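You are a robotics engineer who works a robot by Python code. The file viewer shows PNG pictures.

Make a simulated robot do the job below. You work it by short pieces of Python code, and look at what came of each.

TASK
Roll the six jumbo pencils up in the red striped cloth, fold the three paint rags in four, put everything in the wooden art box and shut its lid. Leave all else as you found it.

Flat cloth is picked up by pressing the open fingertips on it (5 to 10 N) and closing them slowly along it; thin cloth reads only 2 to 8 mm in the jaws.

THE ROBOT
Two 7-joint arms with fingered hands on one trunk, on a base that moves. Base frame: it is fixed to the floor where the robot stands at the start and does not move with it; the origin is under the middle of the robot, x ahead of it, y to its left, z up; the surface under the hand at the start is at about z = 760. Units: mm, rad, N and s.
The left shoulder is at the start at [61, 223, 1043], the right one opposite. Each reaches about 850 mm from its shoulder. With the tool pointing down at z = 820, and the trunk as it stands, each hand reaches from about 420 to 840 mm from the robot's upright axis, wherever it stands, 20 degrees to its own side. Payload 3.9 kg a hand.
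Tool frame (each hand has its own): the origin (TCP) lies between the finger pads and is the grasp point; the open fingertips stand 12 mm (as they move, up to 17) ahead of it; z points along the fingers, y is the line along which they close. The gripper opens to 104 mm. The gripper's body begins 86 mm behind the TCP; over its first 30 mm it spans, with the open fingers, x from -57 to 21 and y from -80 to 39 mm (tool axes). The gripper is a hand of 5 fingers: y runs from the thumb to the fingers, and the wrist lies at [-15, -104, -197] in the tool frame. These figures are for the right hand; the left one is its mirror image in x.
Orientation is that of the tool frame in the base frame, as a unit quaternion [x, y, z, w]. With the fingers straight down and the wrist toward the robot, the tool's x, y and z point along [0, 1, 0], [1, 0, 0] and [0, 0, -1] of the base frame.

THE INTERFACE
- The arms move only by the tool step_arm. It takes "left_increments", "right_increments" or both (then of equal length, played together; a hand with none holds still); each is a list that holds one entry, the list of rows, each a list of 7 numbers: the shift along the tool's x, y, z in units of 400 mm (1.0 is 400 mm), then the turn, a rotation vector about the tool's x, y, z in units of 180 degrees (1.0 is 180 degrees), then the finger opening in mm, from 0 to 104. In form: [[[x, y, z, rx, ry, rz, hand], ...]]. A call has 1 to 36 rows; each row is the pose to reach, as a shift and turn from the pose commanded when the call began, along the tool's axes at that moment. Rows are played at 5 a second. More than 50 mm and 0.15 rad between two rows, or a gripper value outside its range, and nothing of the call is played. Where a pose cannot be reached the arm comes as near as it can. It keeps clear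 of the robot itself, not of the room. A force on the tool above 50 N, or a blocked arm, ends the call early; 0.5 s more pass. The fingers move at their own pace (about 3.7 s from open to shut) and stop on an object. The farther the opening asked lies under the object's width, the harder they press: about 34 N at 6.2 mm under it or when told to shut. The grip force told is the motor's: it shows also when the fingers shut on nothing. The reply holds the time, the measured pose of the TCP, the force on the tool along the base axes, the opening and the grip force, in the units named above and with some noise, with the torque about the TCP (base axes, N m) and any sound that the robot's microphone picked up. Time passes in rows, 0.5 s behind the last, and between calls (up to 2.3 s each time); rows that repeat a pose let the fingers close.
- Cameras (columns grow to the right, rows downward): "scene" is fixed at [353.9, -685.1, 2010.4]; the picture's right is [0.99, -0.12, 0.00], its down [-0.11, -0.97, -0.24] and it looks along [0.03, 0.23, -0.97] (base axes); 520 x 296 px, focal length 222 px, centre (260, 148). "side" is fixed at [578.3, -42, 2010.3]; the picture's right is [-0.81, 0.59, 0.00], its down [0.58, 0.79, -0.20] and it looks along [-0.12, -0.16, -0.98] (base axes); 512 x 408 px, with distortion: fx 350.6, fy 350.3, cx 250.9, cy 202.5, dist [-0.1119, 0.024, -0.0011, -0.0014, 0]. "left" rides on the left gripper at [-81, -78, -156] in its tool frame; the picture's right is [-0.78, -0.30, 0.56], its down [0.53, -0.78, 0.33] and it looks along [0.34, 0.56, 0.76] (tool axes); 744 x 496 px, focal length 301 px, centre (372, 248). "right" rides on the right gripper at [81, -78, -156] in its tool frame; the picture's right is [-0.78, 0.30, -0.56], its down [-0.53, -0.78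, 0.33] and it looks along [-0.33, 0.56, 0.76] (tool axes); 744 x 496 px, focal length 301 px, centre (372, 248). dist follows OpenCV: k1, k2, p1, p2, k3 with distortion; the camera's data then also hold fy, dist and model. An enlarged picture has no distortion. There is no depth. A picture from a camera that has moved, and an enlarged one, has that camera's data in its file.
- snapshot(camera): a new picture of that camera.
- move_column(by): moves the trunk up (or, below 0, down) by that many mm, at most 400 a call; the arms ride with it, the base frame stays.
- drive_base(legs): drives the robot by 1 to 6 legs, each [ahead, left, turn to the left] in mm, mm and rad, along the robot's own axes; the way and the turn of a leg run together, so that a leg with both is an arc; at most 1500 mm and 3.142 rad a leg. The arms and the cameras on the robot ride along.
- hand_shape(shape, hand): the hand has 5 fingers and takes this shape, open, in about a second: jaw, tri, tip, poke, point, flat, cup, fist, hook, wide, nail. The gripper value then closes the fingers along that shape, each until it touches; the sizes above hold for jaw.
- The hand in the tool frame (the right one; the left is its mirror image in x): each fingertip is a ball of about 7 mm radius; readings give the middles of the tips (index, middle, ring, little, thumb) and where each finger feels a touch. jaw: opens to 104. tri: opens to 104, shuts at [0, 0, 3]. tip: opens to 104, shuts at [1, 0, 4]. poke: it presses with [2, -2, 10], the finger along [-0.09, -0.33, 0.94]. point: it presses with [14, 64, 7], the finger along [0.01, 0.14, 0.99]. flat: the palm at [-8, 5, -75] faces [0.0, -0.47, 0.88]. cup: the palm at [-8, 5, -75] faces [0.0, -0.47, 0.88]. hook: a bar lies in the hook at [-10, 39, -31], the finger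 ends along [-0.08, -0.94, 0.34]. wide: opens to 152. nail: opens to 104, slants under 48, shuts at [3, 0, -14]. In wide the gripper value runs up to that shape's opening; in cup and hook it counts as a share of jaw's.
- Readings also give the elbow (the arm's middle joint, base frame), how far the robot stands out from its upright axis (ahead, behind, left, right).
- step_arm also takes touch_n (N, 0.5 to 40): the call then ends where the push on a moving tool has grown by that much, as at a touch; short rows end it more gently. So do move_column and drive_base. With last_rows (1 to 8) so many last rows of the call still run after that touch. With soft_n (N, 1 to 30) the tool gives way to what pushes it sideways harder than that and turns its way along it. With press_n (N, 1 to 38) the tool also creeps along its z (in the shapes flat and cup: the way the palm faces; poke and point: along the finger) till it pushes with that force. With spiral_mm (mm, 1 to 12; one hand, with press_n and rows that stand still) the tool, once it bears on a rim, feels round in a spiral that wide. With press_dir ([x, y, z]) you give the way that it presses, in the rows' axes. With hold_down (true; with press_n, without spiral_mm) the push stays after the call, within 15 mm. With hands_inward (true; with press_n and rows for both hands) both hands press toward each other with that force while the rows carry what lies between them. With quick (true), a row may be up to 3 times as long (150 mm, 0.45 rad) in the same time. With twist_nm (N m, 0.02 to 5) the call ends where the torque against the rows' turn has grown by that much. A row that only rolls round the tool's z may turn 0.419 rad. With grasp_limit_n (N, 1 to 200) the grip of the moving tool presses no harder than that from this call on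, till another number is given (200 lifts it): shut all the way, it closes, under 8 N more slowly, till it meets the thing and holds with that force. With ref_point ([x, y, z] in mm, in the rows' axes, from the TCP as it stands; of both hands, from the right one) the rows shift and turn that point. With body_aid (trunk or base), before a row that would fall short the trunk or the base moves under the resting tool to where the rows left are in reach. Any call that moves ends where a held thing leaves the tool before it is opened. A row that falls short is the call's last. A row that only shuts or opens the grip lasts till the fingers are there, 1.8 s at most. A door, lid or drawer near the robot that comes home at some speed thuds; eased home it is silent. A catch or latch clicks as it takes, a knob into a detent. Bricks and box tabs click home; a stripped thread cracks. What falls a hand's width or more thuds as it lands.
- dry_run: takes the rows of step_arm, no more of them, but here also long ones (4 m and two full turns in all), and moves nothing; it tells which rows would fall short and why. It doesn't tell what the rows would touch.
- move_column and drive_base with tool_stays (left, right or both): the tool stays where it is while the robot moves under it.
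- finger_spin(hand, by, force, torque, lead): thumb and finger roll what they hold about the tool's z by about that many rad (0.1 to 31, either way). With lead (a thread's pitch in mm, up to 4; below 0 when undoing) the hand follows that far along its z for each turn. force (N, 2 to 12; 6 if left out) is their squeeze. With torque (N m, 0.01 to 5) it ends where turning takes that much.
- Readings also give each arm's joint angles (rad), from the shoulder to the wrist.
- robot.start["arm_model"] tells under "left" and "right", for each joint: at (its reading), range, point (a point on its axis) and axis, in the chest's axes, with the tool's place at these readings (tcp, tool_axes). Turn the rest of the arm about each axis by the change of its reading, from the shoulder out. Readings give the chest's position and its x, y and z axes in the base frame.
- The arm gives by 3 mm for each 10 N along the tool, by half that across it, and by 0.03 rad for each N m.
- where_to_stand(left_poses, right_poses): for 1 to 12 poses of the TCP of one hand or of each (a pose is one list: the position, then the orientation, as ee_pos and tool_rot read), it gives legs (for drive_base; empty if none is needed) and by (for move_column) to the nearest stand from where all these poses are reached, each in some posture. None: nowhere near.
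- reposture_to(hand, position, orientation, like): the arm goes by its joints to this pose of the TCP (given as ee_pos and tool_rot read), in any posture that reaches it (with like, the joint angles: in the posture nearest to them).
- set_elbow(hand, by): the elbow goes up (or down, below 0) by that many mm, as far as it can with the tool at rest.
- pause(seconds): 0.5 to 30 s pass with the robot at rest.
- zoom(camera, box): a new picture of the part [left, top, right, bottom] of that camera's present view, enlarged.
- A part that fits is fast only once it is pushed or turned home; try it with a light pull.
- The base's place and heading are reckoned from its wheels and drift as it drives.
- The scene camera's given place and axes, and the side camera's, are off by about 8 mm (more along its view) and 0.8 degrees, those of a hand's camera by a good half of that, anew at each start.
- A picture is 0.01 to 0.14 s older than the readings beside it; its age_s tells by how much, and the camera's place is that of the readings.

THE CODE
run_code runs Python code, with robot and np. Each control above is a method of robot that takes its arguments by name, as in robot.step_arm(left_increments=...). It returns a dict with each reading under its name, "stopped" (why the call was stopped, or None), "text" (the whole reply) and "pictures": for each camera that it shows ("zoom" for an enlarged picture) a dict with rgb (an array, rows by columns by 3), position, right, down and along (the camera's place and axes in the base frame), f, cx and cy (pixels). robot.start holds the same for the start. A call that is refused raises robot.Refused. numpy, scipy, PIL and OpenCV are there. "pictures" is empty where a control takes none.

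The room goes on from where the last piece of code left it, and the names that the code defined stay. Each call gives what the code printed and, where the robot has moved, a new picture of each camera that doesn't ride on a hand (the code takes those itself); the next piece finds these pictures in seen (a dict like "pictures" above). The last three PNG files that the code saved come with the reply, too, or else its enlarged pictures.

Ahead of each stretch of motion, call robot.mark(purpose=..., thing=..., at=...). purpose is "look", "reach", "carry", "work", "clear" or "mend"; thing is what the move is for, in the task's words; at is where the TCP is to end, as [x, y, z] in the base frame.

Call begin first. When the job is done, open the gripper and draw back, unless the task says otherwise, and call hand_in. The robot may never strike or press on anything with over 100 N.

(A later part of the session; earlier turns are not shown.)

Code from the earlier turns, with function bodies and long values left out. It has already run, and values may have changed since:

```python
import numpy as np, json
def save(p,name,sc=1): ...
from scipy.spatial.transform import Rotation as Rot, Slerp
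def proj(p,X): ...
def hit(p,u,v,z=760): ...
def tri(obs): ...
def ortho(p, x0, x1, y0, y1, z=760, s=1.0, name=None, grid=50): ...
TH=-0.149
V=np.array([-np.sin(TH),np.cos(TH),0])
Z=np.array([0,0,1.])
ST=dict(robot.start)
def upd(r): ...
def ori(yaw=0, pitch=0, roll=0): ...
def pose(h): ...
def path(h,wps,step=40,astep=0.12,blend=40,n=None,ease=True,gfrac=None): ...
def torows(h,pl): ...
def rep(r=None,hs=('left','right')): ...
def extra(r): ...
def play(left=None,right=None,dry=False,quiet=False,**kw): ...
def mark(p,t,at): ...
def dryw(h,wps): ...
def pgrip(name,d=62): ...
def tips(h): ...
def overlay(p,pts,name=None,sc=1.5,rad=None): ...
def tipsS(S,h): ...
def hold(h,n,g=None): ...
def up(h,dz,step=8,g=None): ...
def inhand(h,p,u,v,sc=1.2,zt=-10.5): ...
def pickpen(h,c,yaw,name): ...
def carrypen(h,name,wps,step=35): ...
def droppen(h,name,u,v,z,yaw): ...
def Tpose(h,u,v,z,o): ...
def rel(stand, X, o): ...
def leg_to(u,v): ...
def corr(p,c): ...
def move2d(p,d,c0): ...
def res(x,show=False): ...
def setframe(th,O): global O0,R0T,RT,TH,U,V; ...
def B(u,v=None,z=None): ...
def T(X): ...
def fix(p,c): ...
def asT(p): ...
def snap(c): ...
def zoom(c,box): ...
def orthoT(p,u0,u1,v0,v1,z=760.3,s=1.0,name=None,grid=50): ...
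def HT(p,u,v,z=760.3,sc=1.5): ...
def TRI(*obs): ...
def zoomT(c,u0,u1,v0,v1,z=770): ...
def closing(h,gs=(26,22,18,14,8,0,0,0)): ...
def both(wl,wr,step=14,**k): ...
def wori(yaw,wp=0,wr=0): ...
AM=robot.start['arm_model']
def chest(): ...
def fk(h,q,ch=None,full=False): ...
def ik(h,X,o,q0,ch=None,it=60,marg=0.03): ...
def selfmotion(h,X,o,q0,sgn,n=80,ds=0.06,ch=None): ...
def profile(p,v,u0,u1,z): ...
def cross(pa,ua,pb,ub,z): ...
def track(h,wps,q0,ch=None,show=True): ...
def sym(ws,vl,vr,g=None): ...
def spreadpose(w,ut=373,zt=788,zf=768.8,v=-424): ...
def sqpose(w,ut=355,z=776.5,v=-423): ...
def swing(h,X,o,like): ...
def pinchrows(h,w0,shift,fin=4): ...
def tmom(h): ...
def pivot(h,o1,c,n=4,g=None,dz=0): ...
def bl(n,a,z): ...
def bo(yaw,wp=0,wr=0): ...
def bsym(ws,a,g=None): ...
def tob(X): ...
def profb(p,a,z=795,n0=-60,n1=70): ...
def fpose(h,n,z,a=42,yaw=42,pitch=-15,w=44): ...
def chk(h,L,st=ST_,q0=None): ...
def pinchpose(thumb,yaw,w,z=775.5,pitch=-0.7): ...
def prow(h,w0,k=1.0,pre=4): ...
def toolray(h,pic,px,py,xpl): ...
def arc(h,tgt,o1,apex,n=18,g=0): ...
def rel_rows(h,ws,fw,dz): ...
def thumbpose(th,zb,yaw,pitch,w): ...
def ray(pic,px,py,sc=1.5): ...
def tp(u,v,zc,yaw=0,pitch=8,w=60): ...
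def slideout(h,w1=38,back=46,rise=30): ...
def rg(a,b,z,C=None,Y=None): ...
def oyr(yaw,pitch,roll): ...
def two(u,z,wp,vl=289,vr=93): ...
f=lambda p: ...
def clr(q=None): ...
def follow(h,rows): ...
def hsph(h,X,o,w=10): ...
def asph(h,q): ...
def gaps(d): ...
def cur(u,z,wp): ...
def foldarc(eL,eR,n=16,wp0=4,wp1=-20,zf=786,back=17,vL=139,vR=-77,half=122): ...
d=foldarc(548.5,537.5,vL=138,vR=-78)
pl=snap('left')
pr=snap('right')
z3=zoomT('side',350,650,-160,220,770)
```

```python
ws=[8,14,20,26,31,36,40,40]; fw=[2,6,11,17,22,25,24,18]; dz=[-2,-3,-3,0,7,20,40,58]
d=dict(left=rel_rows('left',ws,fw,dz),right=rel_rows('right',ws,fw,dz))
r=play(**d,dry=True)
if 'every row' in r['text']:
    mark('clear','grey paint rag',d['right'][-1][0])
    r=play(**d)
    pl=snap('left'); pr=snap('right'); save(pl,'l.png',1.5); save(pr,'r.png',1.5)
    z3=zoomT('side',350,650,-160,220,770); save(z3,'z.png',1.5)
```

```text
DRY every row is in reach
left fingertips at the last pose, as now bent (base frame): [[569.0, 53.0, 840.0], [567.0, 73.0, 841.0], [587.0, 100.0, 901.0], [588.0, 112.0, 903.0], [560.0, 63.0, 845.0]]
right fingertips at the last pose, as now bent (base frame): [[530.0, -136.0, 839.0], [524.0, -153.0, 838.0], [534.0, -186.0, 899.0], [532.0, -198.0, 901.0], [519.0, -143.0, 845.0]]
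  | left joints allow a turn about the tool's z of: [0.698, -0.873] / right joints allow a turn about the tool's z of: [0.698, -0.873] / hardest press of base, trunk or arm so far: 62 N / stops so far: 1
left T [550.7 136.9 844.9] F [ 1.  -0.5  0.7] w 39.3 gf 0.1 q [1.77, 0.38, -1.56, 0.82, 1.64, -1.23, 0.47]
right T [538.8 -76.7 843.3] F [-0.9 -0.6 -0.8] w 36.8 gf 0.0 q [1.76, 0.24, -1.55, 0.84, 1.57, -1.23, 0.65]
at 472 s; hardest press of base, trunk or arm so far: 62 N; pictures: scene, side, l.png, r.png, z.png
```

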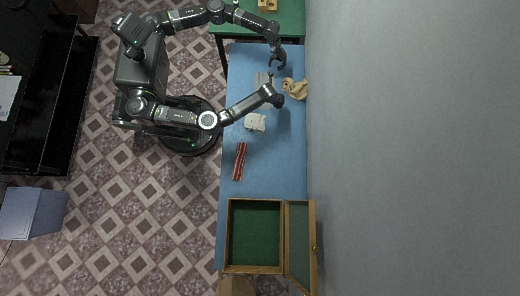

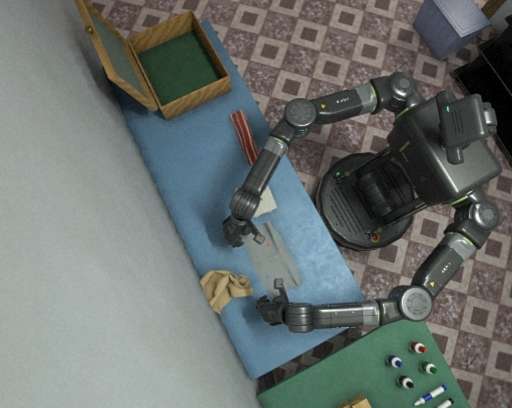

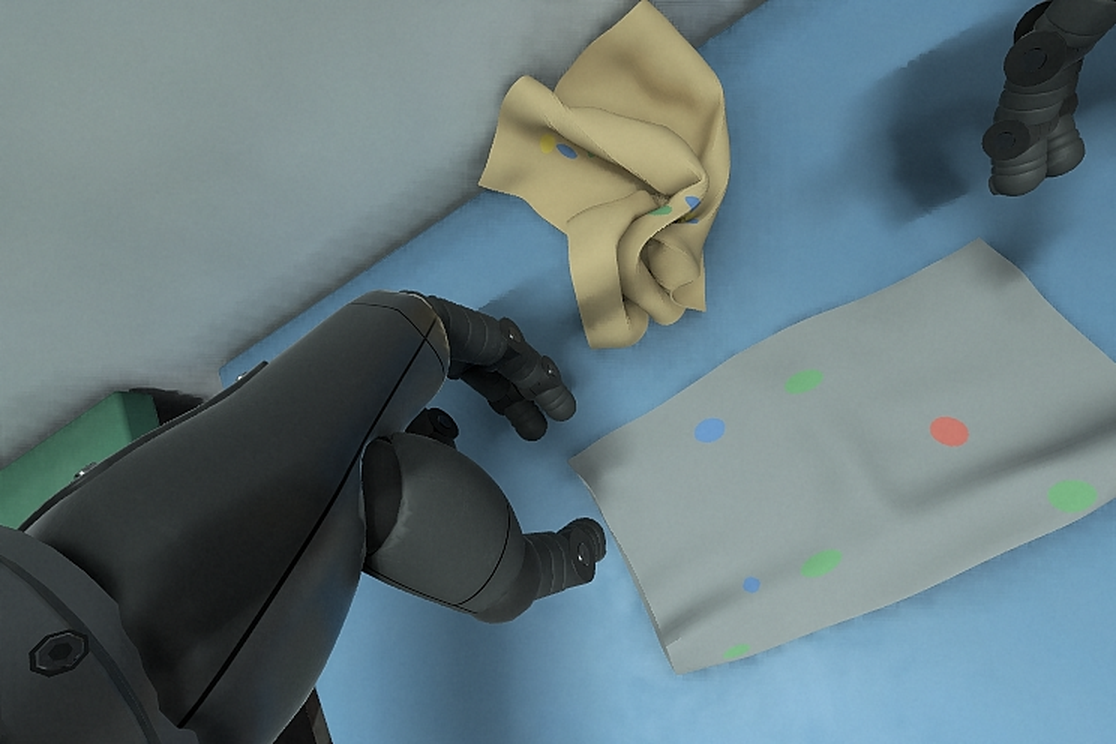

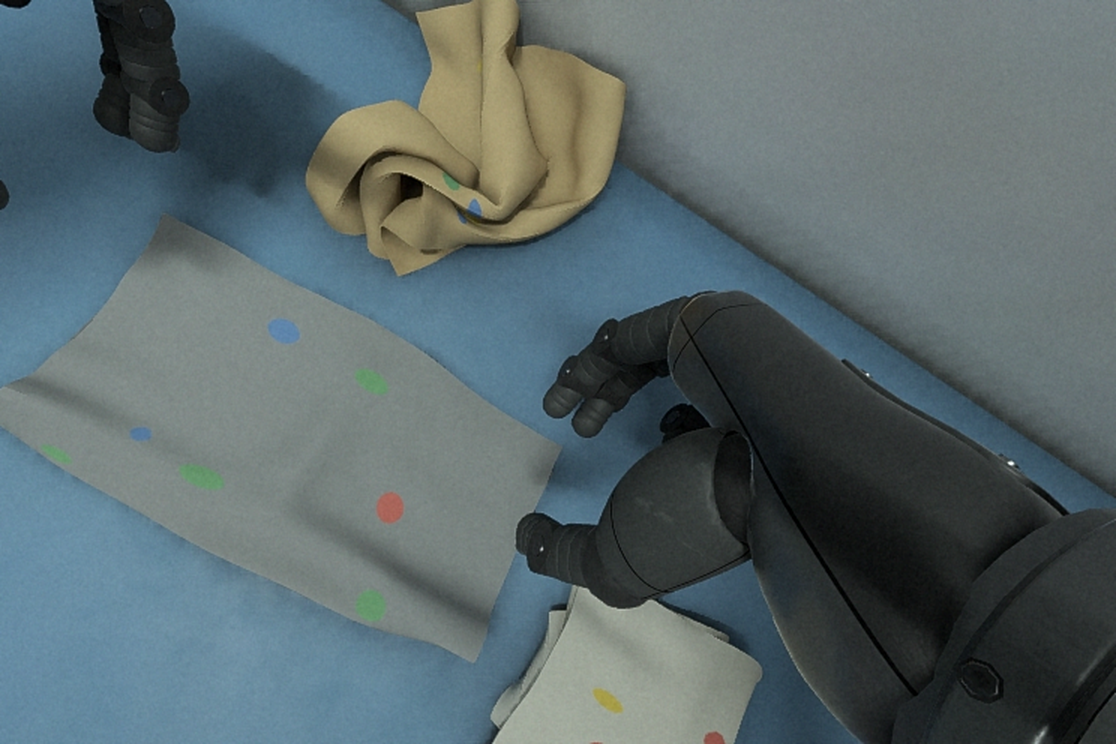

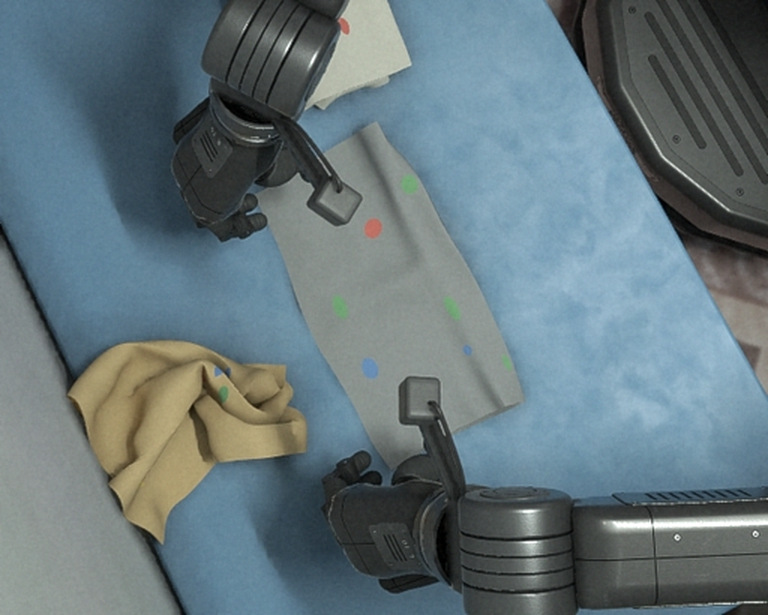

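```python
print('FL',TRI((pl,569,461,1.5),(pr,163,213,1.5)))
print('FR',TRI((pl,980,239,1.5),(pr,561,445,1.5)))
print('NL',HT(pl,678,674,764),HT(pr,0,420,764),HT(z3,524,402,764))
print('NR',HT(pr,474,661,764),HT(z3,377,122,764))
for nm,a,b in[('blue',(710,430),(284,331)),('green',(804,382),(372,381)),('red',(950,432),(390,507)),('green2',(822,563),(202,476)),('blue2',(752,584),(140,434)),('g3',(738,652),(56,453)),('g4',(1072,496),(371,605))]:
    print(nm,TRI((pl,*a,1.5),(pr,*b,1.5)))
print('beige corner',TRI((pl,706,311,1.5),(pr,399,276,1.5)))
print('beige wall corner',TRI((pl,479,185,1.5),(pr,416,13,1.5)))
print('cream',HT(pr,491,722,762),HT(pr,551,611,762),HT(pr,575,588,775),HT(pr,762,665,790))
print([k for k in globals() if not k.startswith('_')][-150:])
```

```text
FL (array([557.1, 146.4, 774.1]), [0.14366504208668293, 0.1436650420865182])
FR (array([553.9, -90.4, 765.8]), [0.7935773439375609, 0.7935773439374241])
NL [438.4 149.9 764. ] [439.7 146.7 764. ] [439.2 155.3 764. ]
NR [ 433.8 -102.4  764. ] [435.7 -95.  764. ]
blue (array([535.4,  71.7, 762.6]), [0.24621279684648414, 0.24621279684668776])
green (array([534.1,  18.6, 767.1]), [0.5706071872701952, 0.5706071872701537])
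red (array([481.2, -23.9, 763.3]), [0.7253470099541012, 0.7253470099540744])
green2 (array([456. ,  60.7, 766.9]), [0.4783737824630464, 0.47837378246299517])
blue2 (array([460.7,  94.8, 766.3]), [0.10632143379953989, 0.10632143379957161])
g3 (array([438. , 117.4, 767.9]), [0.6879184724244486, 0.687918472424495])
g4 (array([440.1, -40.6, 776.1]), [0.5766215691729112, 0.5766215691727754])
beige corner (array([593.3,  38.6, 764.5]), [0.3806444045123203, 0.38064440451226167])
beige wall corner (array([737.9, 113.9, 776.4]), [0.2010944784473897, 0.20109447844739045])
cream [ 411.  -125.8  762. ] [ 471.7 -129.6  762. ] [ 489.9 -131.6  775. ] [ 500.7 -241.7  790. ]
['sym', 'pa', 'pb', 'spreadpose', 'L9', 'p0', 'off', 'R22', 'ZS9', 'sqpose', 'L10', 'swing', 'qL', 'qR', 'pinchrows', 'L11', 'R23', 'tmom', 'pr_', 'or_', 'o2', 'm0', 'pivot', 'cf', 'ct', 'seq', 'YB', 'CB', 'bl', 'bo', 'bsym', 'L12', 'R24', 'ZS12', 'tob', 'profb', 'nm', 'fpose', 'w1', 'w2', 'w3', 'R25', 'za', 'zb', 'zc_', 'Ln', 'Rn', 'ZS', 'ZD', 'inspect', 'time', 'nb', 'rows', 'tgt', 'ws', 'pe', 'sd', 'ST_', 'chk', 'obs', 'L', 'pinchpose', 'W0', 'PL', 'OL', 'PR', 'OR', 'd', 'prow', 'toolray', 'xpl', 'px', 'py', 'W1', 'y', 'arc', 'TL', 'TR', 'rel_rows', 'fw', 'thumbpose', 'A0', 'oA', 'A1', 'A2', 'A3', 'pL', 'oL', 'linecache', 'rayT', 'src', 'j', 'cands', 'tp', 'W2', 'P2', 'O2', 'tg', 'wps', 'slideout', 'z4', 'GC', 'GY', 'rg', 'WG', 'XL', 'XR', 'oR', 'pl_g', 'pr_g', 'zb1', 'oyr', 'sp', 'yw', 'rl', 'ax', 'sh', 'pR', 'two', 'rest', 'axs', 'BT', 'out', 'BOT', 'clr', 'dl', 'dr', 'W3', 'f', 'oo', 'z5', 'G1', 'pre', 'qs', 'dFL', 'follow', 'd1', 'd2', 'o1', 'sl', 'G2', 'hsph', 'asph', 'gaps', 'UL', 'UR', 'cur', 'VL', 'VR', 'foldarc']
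at 472 s; hardest press of base, trunk or arm so far: 62 N; pictures: none, as the robot has not moved
```

```python
for h in('left','right'):
    p,o=pose(h); print(h,o.inv().apply(tips(h)-p).round(1))
print([ (j['range']) for j in robot.start['arm_model']['left']['joints']] if 'joints' in robot.start['arm_model']['left'] else robot.start['arm_model']['left'].keys())
```

```text
left [[ -9.3  26.6   4.3]
 [  7.9  27.1   3.7]
 [ 24.6  -7.9 -55.6]
 [ 36.   -8.6 -62.2]
 [  0.5 -27.5   3.1]]
right [[  9.7  26.6   3.8]
 [ -8.5  27.1   3.9]
 [-24.4  -7.1 -55.1]
 [-35.9  -7.9 -62.4]
 [ -0.3 -28.    2.7]]
dict_keys(['at', 'range', 'point', 'axis', 'slides', 'tcp', 'tool_axes'])
at 472 s; hardest press of base, trunk or arm so far: 62 N; pictures: none, as the robot has not moved
```

```python
print(np.round(AM['left']['range'],2).tolist())
def fing(h,uv,zb,yaw,pitch,roll,w=38):
    """pose with the middle fingertip's bottom at (uv,zb)"""
    s=1 if h=='right' else -1; o=oyr(yaw,pitch,s*roll); c=o.apply([-s*8.2,w/2+8,3.8]); return (B(uv[0],uv[1],zb+7.5)-c,o,w)
def dragplan(c0,c1,a0,a1,sL,sR,yL,yR,n=22,zb=761,pL=(-12,-12),pR=(-12,-8),roll=18):
    vv=np.ones(n); vv[0]=.4; vv[1]=.75; vv[-1]=.3; vv[-2]=.65; ts=np.r_[0,np.cumsum(vv)/vv.sum()]; d=dict(left=[],right=[]); cs=[]
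    for t in ts:
        a=np.radians(a0+(a1-a0)*t); ax=np.array([np.cos(a),np.sin(a)]); c=np.array(c0)+(np.array(c1)-np.array(c0))*t; cs.append((c,ax))
        d['left'].append(fing('left',c+ax*sL,zb,yL[0]+(yL[1]-yL[0])*t,pL[0]+(pL[1]-pL[0])*t,roll))
        d['right'].append(fing('right',c-ax*sR,zb,yR[0]+(yR[1]-yR[0])*t,pR[0]+(pR[1]-pR[0])*t,roll))
    return d,cs
d,cs=dragplan((496,26),(353,-15),91,0,92,76,(0,-40),(25,-5))
for c,ax in cs[::3]:
    nrm=np.array([ax[1],-ax[0]]); print([ (c+a*ax+b*nrm).round().tolist() for a,b in[(-123,60),(-123,-60),(123,60),(123,-60)]])
print(gaps(d)); print([clr(q) for q in follow('left',d['left'])])
for h in d:
    qs=follow(h,d[h]); 
    for i in (0,11,22): print(h,qs[i].round(2),np.round(ik(h,d[h][i][0],d[h][i][1],qs[i])[1:],2))
def f2(u,z,wp,vc=-15,hw=46,roll=26,g=0,yaw=4):
    Rw=Rot.from_rotvec(-V*np.radians(wp))
    return (B(u,vc+hw,z),Rw*oyr(-yaw,0,-roll),g),(B(u,vc-hw,z),Rw*oyr(yaw,0,roll),g)
for st in [(-135,-17),(-200,-17)]:
    print(st)
    seq=[f2(260,850,20),f2(230,800,50),f2(225,750,70),f2(250,765,70),f2(280,830,55),f2(350,868,25),f2(420,845,0),f2(460,790,-20)]
    for k,h in enumerate(('left','right')):
        qs=track(h,[rel(st,s[k][0],s[k][1]) for s in seq],follow(h,d[h])[-1])
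```

```text
[[-1.15, 2.97], [-0.4, 2.57], [-2.57, 2.57], [0.03, 2.51], [-2.86, 2.86], [-2.01, 2.01], [-3.0, 3.0]]
[[558.0, -96.0], [438.0, -98.0], [554.0, 150.0], [434.0, 148.0]]
[[521.0, -109.0], [403.0, -91.0], [559.0, 134.0], [440.0, 152.0]]
[[468.0, -121.0], [357.0, -76.0], [562.0, 107.0], [451.0, 152.0]]
[[415.0, -125.0], [317.0, -55.0], [559.0, 74.0], [462.0, 144.0]]
[[362.0, -122.0], [284.0, -31.0], [549.0, 38.0], [471.0, 129.0]]
[[313.0, -112.0], [258.0, -5.0], [532.0, -1.0], [478.0, 106.0]]
[[268.0, -96.0], [240.0, 21.0], [508.0, -39.0], [480.0, 78.0]]
[[234.0, -77.0], [231.0, 43.0], [480.0, -71.0], [477.0, 49.0]]
[74, 75, 76, 78, 80, 82, 84, 86, 88, 91, 93, 95, 98, 98, 95, 92, 88, 84, 80, 76, 72, 69, 68]
[109, 109, 109, 110, 110, 111, 112, 114, 115, 117, 119, 121, 124, 127, 129, 133, 136, 139, 143, 146, 150, 152, 153]
left [ 1.7  0.7 -1.7  1.5  1.3 -0.9  1.1] [0. 0.]
left [ 1.7  0.6 -1.6  1.4  1.5 -0.9  0.6] [0.1 0. ]
left [ 1.6  0.4 -1.6  1.4  1.6 -1.   0.3] [0. 0.]
right [ 1.6  0.5 -1.5  1.3  1.5 -1.   0.5] [0.1 0. ]
right [ 1.6  0.7 -1.6  2.   1.  -1.1  1.4] [0. 0.]
right [ 1.6  0.5 -1.6  2.3  0.8 -1.5  2. ] [0. 0.]
(-135, -17)
   left [2.11, 0.59, -2.28, 2.48, 0.17, -1.15, 2.44] err 30 0.03 elbow [ 191.9  382.7 1130.3] wrist [141.9 128.8 972.5]
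   left [1.14, 0.75, -2.07, 2.47, -0.99, -1.51, 1.94] err 0 0.0 elbow [127.2 421.2 891.1] wrist [ 36.4 137.5 835.3]
   left [0.61, 0.77, -1.71, 2.09, -1.64, -1.28, 2.06] err 0 0.0 elbow [ 28.2 424.2 815.1] wrist [ 31.  137.5 717.1]
   left [0.51, 0.78, -1.49, 2.11, -1.63, -1.11, 2.06] err 0 0.0 elbow [  7.4 426.7 809.1] wrist [ 56.  137.6 732. ]
   left [0.52, 0.79, -1.21, 2.41, -0.94, -0.97, 1.62] err 0 0.0 elbow [ 14.8 430.8 815.6] wrist [ 84.1 137.5 848.3]
   left [1.01, 0.72, -1.01, 2.35, 0.27, -1.23, 1.36] err 0 0.0 elbow [123.2 414.1 876.9] wrist [189.3 137.4 981.6]
   left [1.28, 0.62, -1.05, 1.88, 0.89, -1.21, 1.2] err 0 0.0 elbow [176.6 387.2 925.6] wrist [ 322.4  137.3 1015.6]
   left [1.37, 0.46, -1.14, 1.39, 1.24, -1.24, 0.97] err 0 0.0 elbow [207.9 342.1 938.7] wrist [426.6 137.1 983.6]
   right [1.23, 0.82, -1.36, 2.48, 0.26, -1.26, 1.66] err 32 0.03 elbow [ 132.1 -461.7  931.5] wrist [ 144.3 -161.6  971.7]
   right [0.54, 0.86, -1.44, 2.47, -1.05, -1.11, 1.72] err 0 0.0 elbow [   7.6 -470.3  832.6] wrist [  36.  -168.6  835.2]
   right [0.35, 0.79, -1.4, 2.09, -1.76, -1.08, 2.11] err 0 0.0 elbow [ -30.5 -452.5  803.9] wrist [  30.6 -168.6  717. ]
   right [0.35, 0.78, -1.3, 2.11, -1.71, -0.99, 2.1] err 0 0.0 elbow [ -29.3 -450.8  802.6] wrist [  55.6 -168.6  732. ]
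   right [0.39, 0.78, -1.06, 2.42, -0.93, -0.87, 1.57] err 0 0.0 elbow [ -15.1 -452.2  807. ] wrist [  83.6 -168.6  848.2]
   right [0.94, 0.72, -0.93, 2.35, 0.28, -1.21, 1.3] err 0 0.0 elbow [ 110.6 -438.4  867.5] wrist [ 188.9 -168.7  981.6]
   right [1.24, 0.62, -1.0, 1.88, 0.89, -1.23, 1.16] err 0 0.0 elbow [ 169.8 -412.6  919.3] wrist [ 322.  -168.9 1015.7]
   right [1.35, 0.47, -1.1, 1.39, 1.23, -1.25, 0.95] err 0 0.0 elbow [ 203.4 -368.6  935.5] wrist [ 426.3 -169.   983.7]
(-200, -17)
   left [1.34, 0.82, -1.41, 2.39, 0.3, -1.19, 1.68] err 0 0.0 elbow [145.1 437.9 951.8] wrist [174.9 137.4 977.1]
   left [0.74, 0.82, -1.42, 2.34, -0.86, -1.06, 1.76] err 0 0.0 elbow [ 54.8 436.9 842.5] wrist [101.4 137.6 835.2]
   left [0.49, 0.73, -1.37, 2.0, -1.63, -1.01, 2.15] err 0 0.0 elbow [  9.1 415.7 800.1] wrist [ 96.  137.5 717. ]
   left [0.49, 0.72, -1.26, 2.0, -1.59, -0.91, 2.13] err 0 0.0 elbow [  9.8 411.8 797.1] wrist [121.  137.5 732. ]
   left [0.57, 0.72, -1.05, 2.26, -0.78, -0.81, 1.58] err 0 0.0 elbow [ 32.3 414.3 808.2] wrist [149.1 137.5 848.2]
   left [1.09, 0.68, -1.01, 2.12, 0.35, -1.08, 1.28] err 0 0.0 elbow [142.4 402.9 888. ] wrist [254.4 137.3 981.6]
   left [1.35, 0.53, -1.08, 1.6, 0.96, -1.12, 1.04] err 0 0.0 elbow [198.3 361.3 939. ] wrist [ 387.4  137.1 1015.6]
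   left [1.44, 0.3, -1.12, 0.99, 1.3, -1.21, 0.73] err 0 0.0 elbow [231.7 290.7 955.9] wrist [491.4 137.  983.6]
   right [1.42, 0.86, -1.5, 2.4, 0.29, -1.15, 1.74] err 0 0.0 elbow [ 141.4 -469.9  973.3] wrist [ 174.5 -168.7  977.1]
   right [0.78, 0.85, -1.47, 2.35, -0.88, -1.07, 1.82] err 0 0.0 elbow [  57.4 -467.8  856.4] wrist [ 101.  -168.6  835.2]
   right [0.52, 0.76, -1.4, 2.0, -1.63, -1.03, 2.17] err 0 0.0 elbow [  12.1 -445.1  809. ] wrist [  95.6 -168.7  717. ]
   right [0.5, 0.74, -1.28, 2.0, -1.59, -0.93, 2.16] err 0 0.0 elbow [  11.  -441.6  805.5] wrist [ 120.6 -168.7  732. ]
   right [0.58, 0.75, -1.06, 2.26, -0.8, -0.81, 1.62] err 0 0.0 elbow [  31.  -446.4  818.2] wrist [ 148.6 -168.8  848.2]
   right [1.1, 0.71, -1.03, 2.13, 0.36, -1.05, 1.3] err 0 0.0 elbow [ 137.7 -435.7  897.6] wrist [ 253.9 -168.8  981.6]
   right [1.36, 0.55, -1.1, 1.6, 0.99, -1.1, 1.04] err 0 0.0 elbow [ 194.5 -392.   945.1] wrist [ 387.  -168.9 1015.7]
   right [1.45, 0.32, -1.14, 0.99, 1.32, -1.2, 0.72] err 0 0.0 elbow [ 229.5 -320.   958.7] wrist [ 491.1 -169.   983.7]
at 472 s; hardest press of base, trunk or arm so far: 62 N; pictures: none, as the robot has not moved
```

```python
d,cs=dragplan((496,26),(353,-15),91,0,92,76,(0,-35),(20,-5))
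mark('reach','grey paint rag',d['right'][0][0])
r=upd(robot.drive_base(legs=[leg_to(-190,-17)])); rep(r,('left','right'))
x,y,th=ST['robot x, y, heading']; print(T(np.array([x,y,0])),th-TH)
pl=snap('left'); pr=snap('right'); save(pl,'l.png',1.5); save(pr,'r.png',1.5)
```

```text
left T [495.4 138.  844.1] F [ 0.9 -0.6  0.4] w 39.3 gf 0.0 q [1.77, 0.38, -1.56, 0.82, 1.64, -1.23, 0.47]
right T [484.2 -74.8 842.1] F [-0.8 -1.  -0.5] w 36.8 gf 0.2 q [1.76, 0.24, -1.55, 0.84, 1.57, -1.23, 0.64]
[-196.1  -12.2    0. ] 0.002911446118700395
at 474 s; hardest press of base, trunk or arm so far: 62 N; pictures: scene, side, l.png, r.png
```

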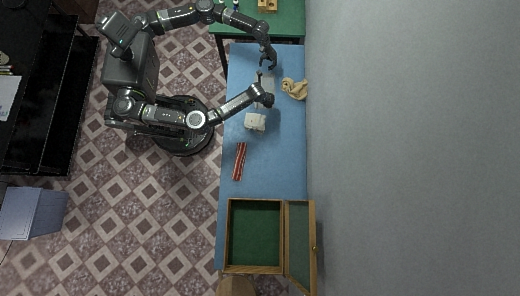

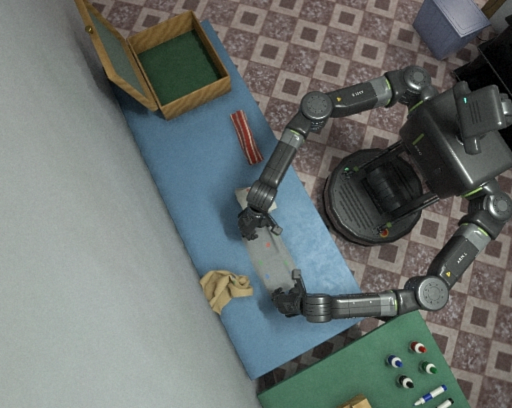

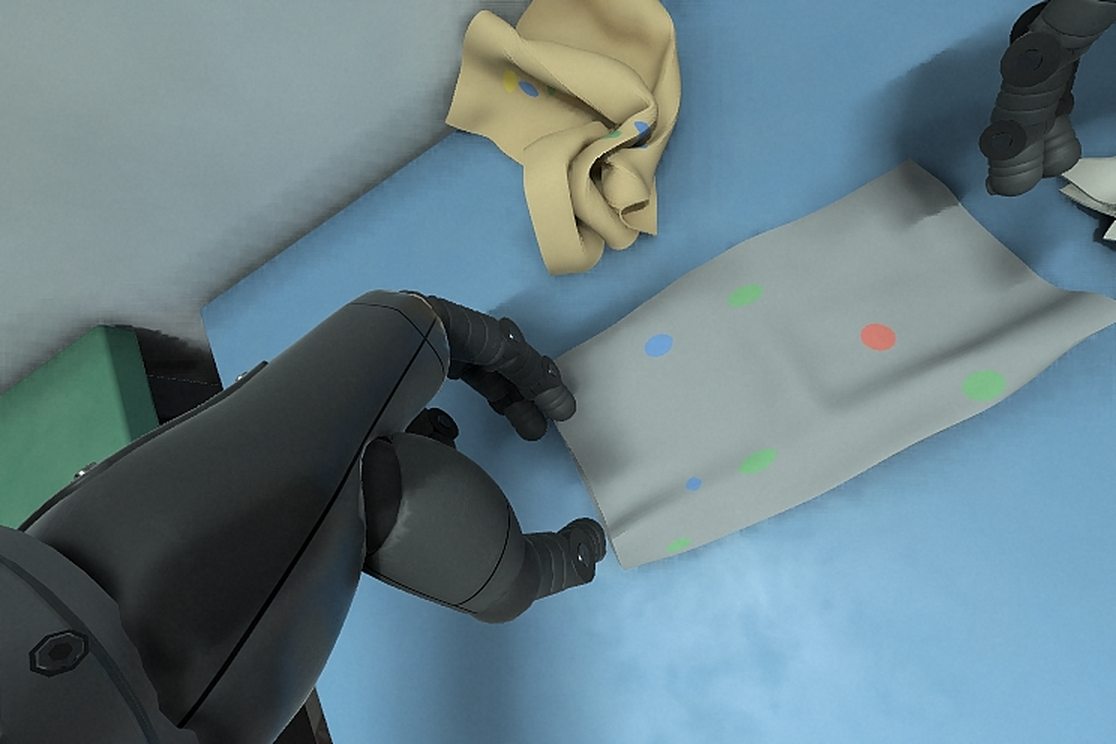

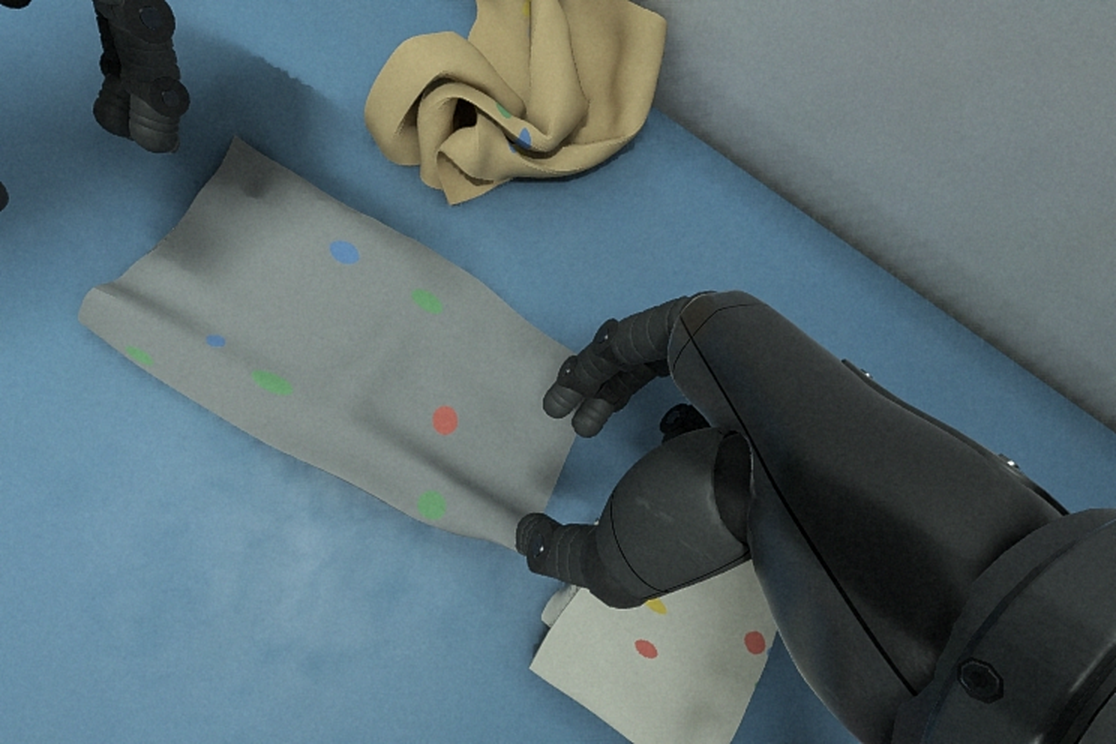

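```python
for nm,a,b in[('blue',(659,345),(344,252)),('green',(745,295),(427,302)),('red',(878,337),(445,420)),('blue2',(694,484),(216,341))]:
    print(nm,TRI((pl,*a,1.5),(pr,*b,1.5))[0])
d,cs=dragplan((495,26),(353,-15),91,0,92,76,(0,-35),(20,-5),pL=(-16,-18),pR=(-20,-12),zb=762)
print(gaps(d)); print([clr(q) for q in follow('left',d['left'])])
ap=both([(d['left'][0][0]+Z*22,d['left'][0][1],38),(d['left'][0][0]+Z*2,None,38)],[(d['right'][0][0]+Z*22,d['right'][0][1],38),(d['right'][0][0]+Z*2,None,38)],step=18)
print(len(ap['left']),gaps(ap))
r=play(left=ap['left']+d['left'],right=ap['right']+d['right'],dry=True)
```

```text
blue [534.1  71.9 764.2]
green [533.   18.8 767.3]
red [480.2 -23.7 763.2]
blue2 [459.5  95.1 765.9]
[58, 58, 59, 60, 62, 64, 67, 70, 73, 76, 80, 84, 88, 92, 91, 86, 82, 78, 74, 70, 66, 64, 62]
[145, 146, 146, 148, 150, 152, 154, 157, 161, 164, 168, 171, 174, 175, 177, 179, 181, 183, 185, 187, 189, 190, 191]
6 [74, 68, 63, 59, 58, 58]
DRY every row is in reach
left fingertips at the last pose, as now bent (base frame): [[427.0, -83.0, 775.0], [436.0, -70.0, 770.0], [448.0, -34.0, 830.0], [456.0, -25.0, 832.0], [395.0, -40.0, 790.0]]
right fingertips at the last pose, as now bent (base frame): [[275.0, -31.0, 775.0], [270.0, -46.0, 770.0], [240.0, -74.0, 826.0], [237.0, -86.0, 830.0], [220.0, -28.0, 784.0]]
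at 474 s; hardest press of base, trunk or arm so far: 62 N; pictures: scene, side
```

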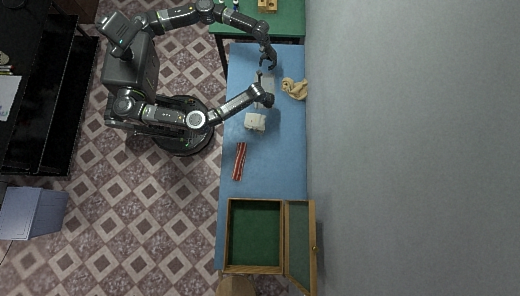

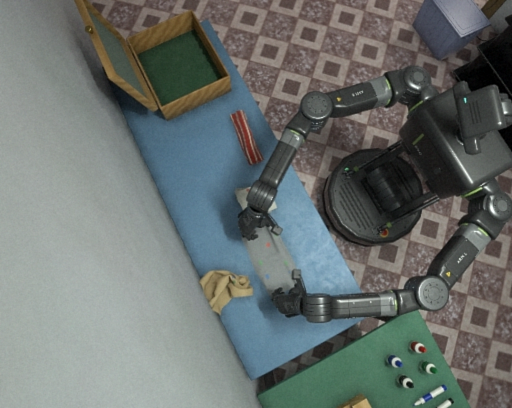

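```python
mark('reach','grey paint rag',d['right'][0][0])
r=play(**ap,quiet=True)
mark('work','grey paint rag',d['right'][-1][0])
r=play(left=[d['left'][0]]*3+d['left'][1:13],right=[d['right'][0]]*3+d['right'][1:13],press_n=4)
for h in d: print(h,T(tips(h)).round(1)[[0,1,4]].tolist(), (T(pose(h)[0])-T(d[h][12][0])).round(1))
pl=snap('left'); pr=snap('right'); save(pl,'l.png',1.5); save(pr,'r.png',1.5)
z3=zoomT('side',240,620,-180,220,770); save(z3,'z.png',1.5)
```

```text
| left joints allow a turn about the tool's z of: [0.698, -1.222] / right joints allow a turn about the tool's z of: [2.269, -2.443] / hardest press of base, trunk or arm so far: 62 N / stops so far: 1
left T [461.6  64.1 783.6] F [ 1.1 -0.2  1.2] w 39.5 gf 0.1 q [1.63, 0.35, -1.5, 0.95, 1.63, -1.11, 0.36]
right T [333.  -43.4 782. ] F [-0.9 -1.1  0. ] w 37.2 gf 0.1 q [1.61, 0.56, -1.56, 1.74, 1.2, -1.13, 1.27]
left [[481.6, 47.2, 775.6], [487.9, 62.4, 768.2], [436.2, 72.8, 789.1]] [ 0.3 -0.7  0.3]
right [[356.4, -31.1, 773.3], [357.7, -47.9, 768.2], [307.1, -45.6, 786.6]] [-0.5 -1.3 -0.7]
at 479 s; hardest press of base, trunk or arm so far: 62 N; pictures: scene, side, l.png, r.png, z.png
```

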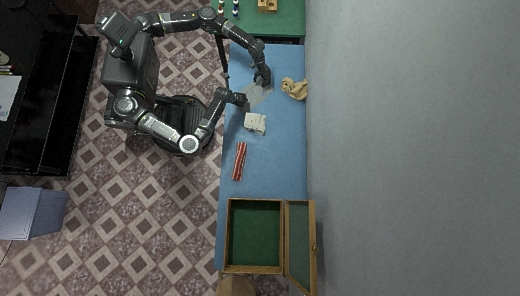

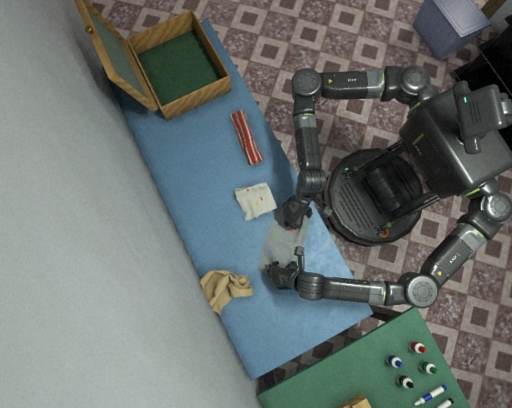

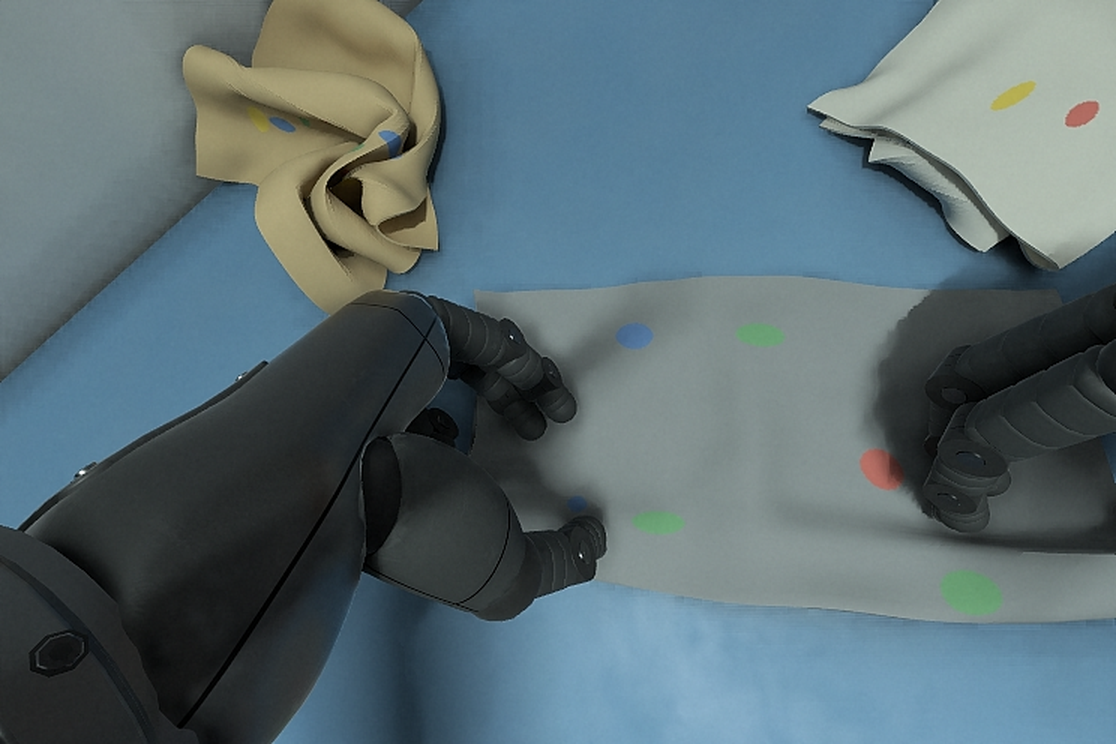

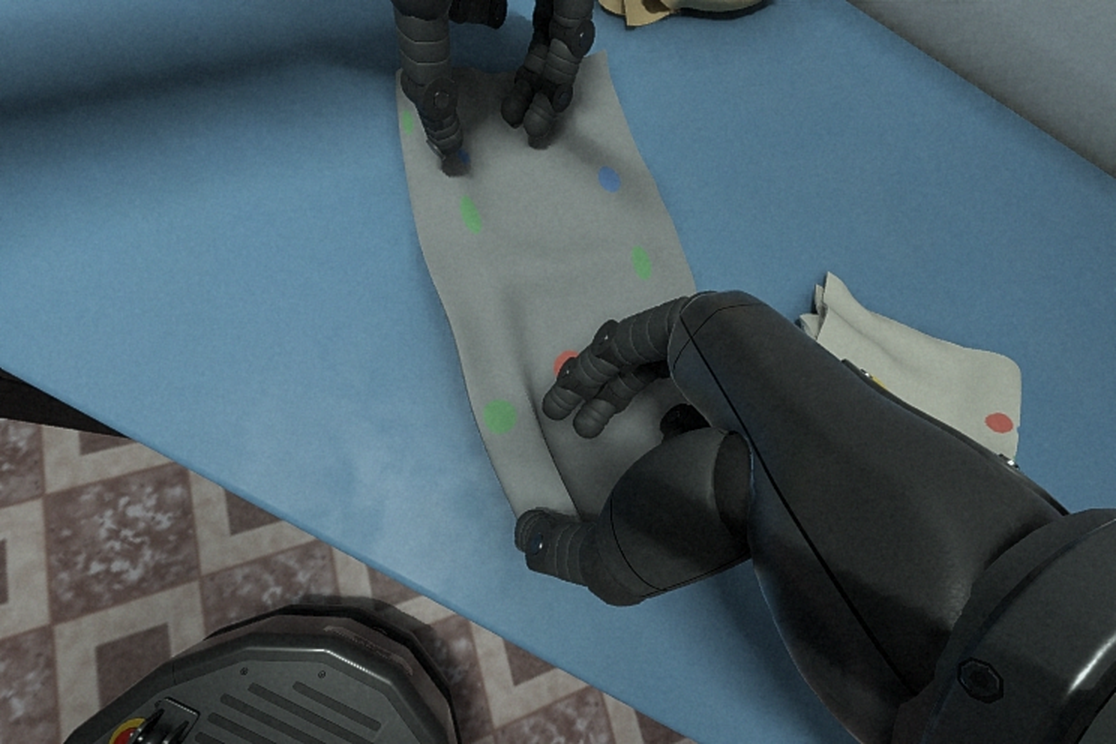

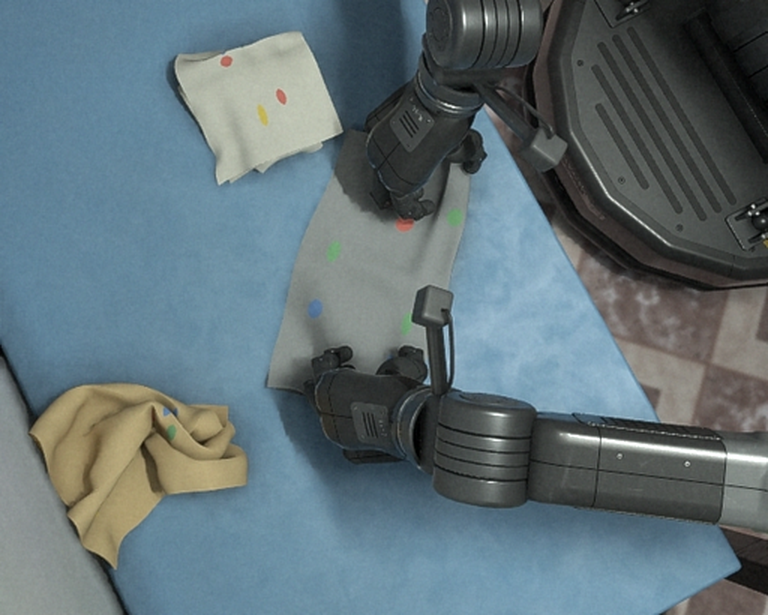

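```python
print([HT(pr,x,y,759.3).round(1).tolist() for x,y in[(0,366),(130,437),(400,583),(600,690)]])
print('corner R-far',HT(pl,1059,290,763),'L-far',TRI((pl,475,291,1.5),(pr,605,52,1.5))[0])
c,ax=cs[12]; nrm=np.array([ax[1],-ax[0]]); print([ (c+a*ax+b*nrm).round().tolist() for a,b in[(-123,60),(-123,-60),(123,60),(123,-60)]])
zz=zoom('right',[0,200,500,496]); save(zz,'z.png',1.5)
```

```text
[[264.3, 162.3, 759.3], [263.7, 108.1, 759.3], [262.8, -10.6, 759.3], [262.5, -104.4, 759.3]]
corner R-far [ 381.6 -128.8  763. ] L-far [554.2  40.3 770.5]
[[362.0, -122.0], [284.0, -31.0], [549.0, 38.0], [471.0, 129.0]]
at 479 s; hardest press of base, trunk or arm so far: 62 N; pictures: z.png
```

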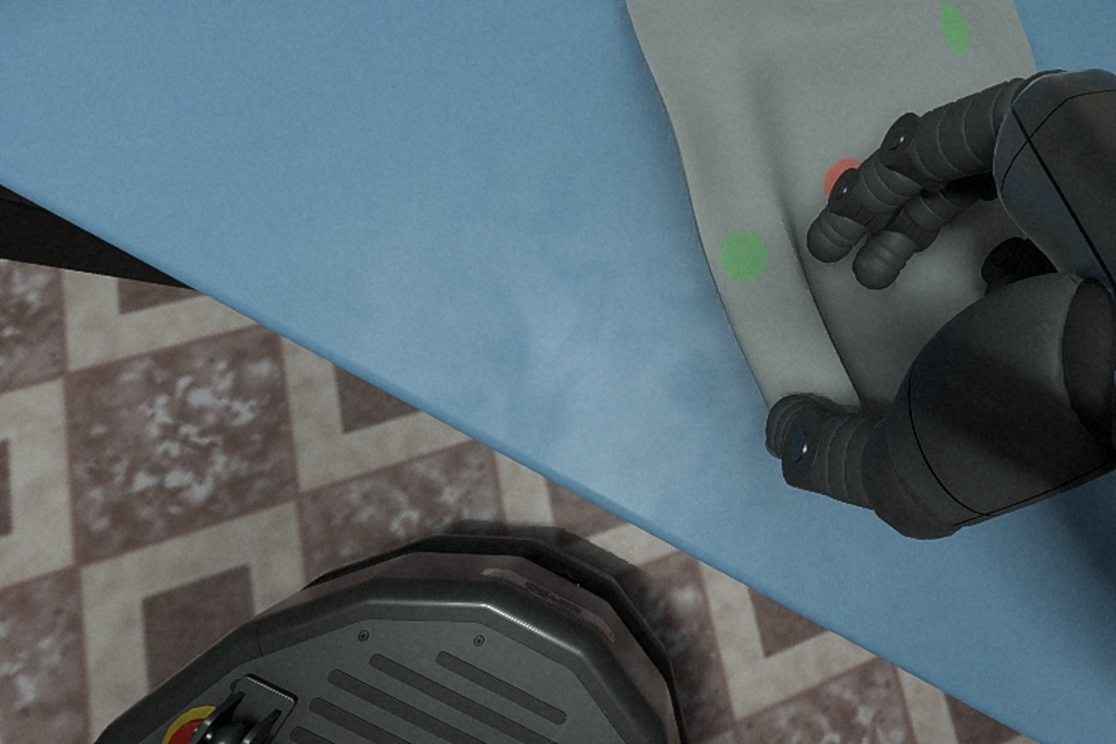

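```python
fl=T(tips('left'))[1][:2]; fr=T(tips('right'))[1][:2]; L=np.linalg.norm(fl-fr); a0=np.degrees(np.arctan2(*(fl-fr)[::-1]))
t=12/22
d2,cs2=dragplan((fl+fr)/2,(273+L/2,-9.3),a0,-4.2,L/2,L/2,(-19.5,-35),(6,-10),n=11,pL=(-17,-18),pR=(-15.5,-14),zb=761.2)
print(gaps(d2)); print([(T(d2[h][0][0])-T(pose(h)[0])).round(1) for h in d2])
r=play(left=d2['left'][1:],right=d2['right'][1:],dry=True)
if 'every row' in r['text']:
    mark('work','grey paint rag',d2['right'][-1][0])
    r=play(left=d2['left'][1:],right=d2['right'][1:],press_n=4)
    for h in d: print(h,T(tips(h)).round(1)[[0,1,4]].tolist())
    pl=snap('left'); pr=snap('right'); save(pl,'l.png',1.5); save(pr,'r.png',1.5)
    z3=zoomT('side',200,580,-180,180,770); save(z3,'z.png',1.5)
```

```text
[90, 92, 94, 91, 87, 82, 78, 73, 69, 64, 62, 60]
[array([ 1.4,  0.1, -1.1]), array([-0.2, -0.4, -0.2])]
DRY every row is in reach
left fingertips at the last pose, as now bent (base frame): [[425.0, -83.0, 774.0], [436.0, -70.0, 768.0], [448.0, -34.0, 828.0], [456.0, -25.0, 830.0], [394.0, -41.0, 788.0]]
right fingertips at the last pose, as now bent (base frame): [[274.0, -18.0, 774.0], [268.0, -34.0, 768.0], [238.0, -59.0, 826.0], [234.0, -71.0, 829.0], [222.0, -10.0, 785.0]]
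  | left joints allow a turn about the tool's z of: [0.698, -1.396] / right joints allow a turn about the tool's z of: [1.571, -1.047] / hardest press of base, trunk or arm so far: 62 N / stops so far: 1
left T [420.4  -8.  783.4] F [1.6 0.  0.4] w 38.9 gf 0.1 q [1.61, 0.23, -1.47, 0.97, 1.64, -1.18, 0.22]
right T [249.2   7.7 781.7] F [-0.5 -1.4 -0.1] w 36.8 gf 0.1 q [1.56, 0.45, -1.56, 2.05, 0.92, -1.41, 1.94]
left [[435.1, -29.5, 775.0], [443.8, -15.0, 768.5], [398.3, 7.0, 789.5]]
right [[275.3, 13.2, 773.7], [271.8, -3.5, 768.5], [223.5, 12.7, 785.7]]
at 482 s; hardest press of base, trunk or arm so far: 62 N; pictures: scene, side, l.png, r.png, z.png
```

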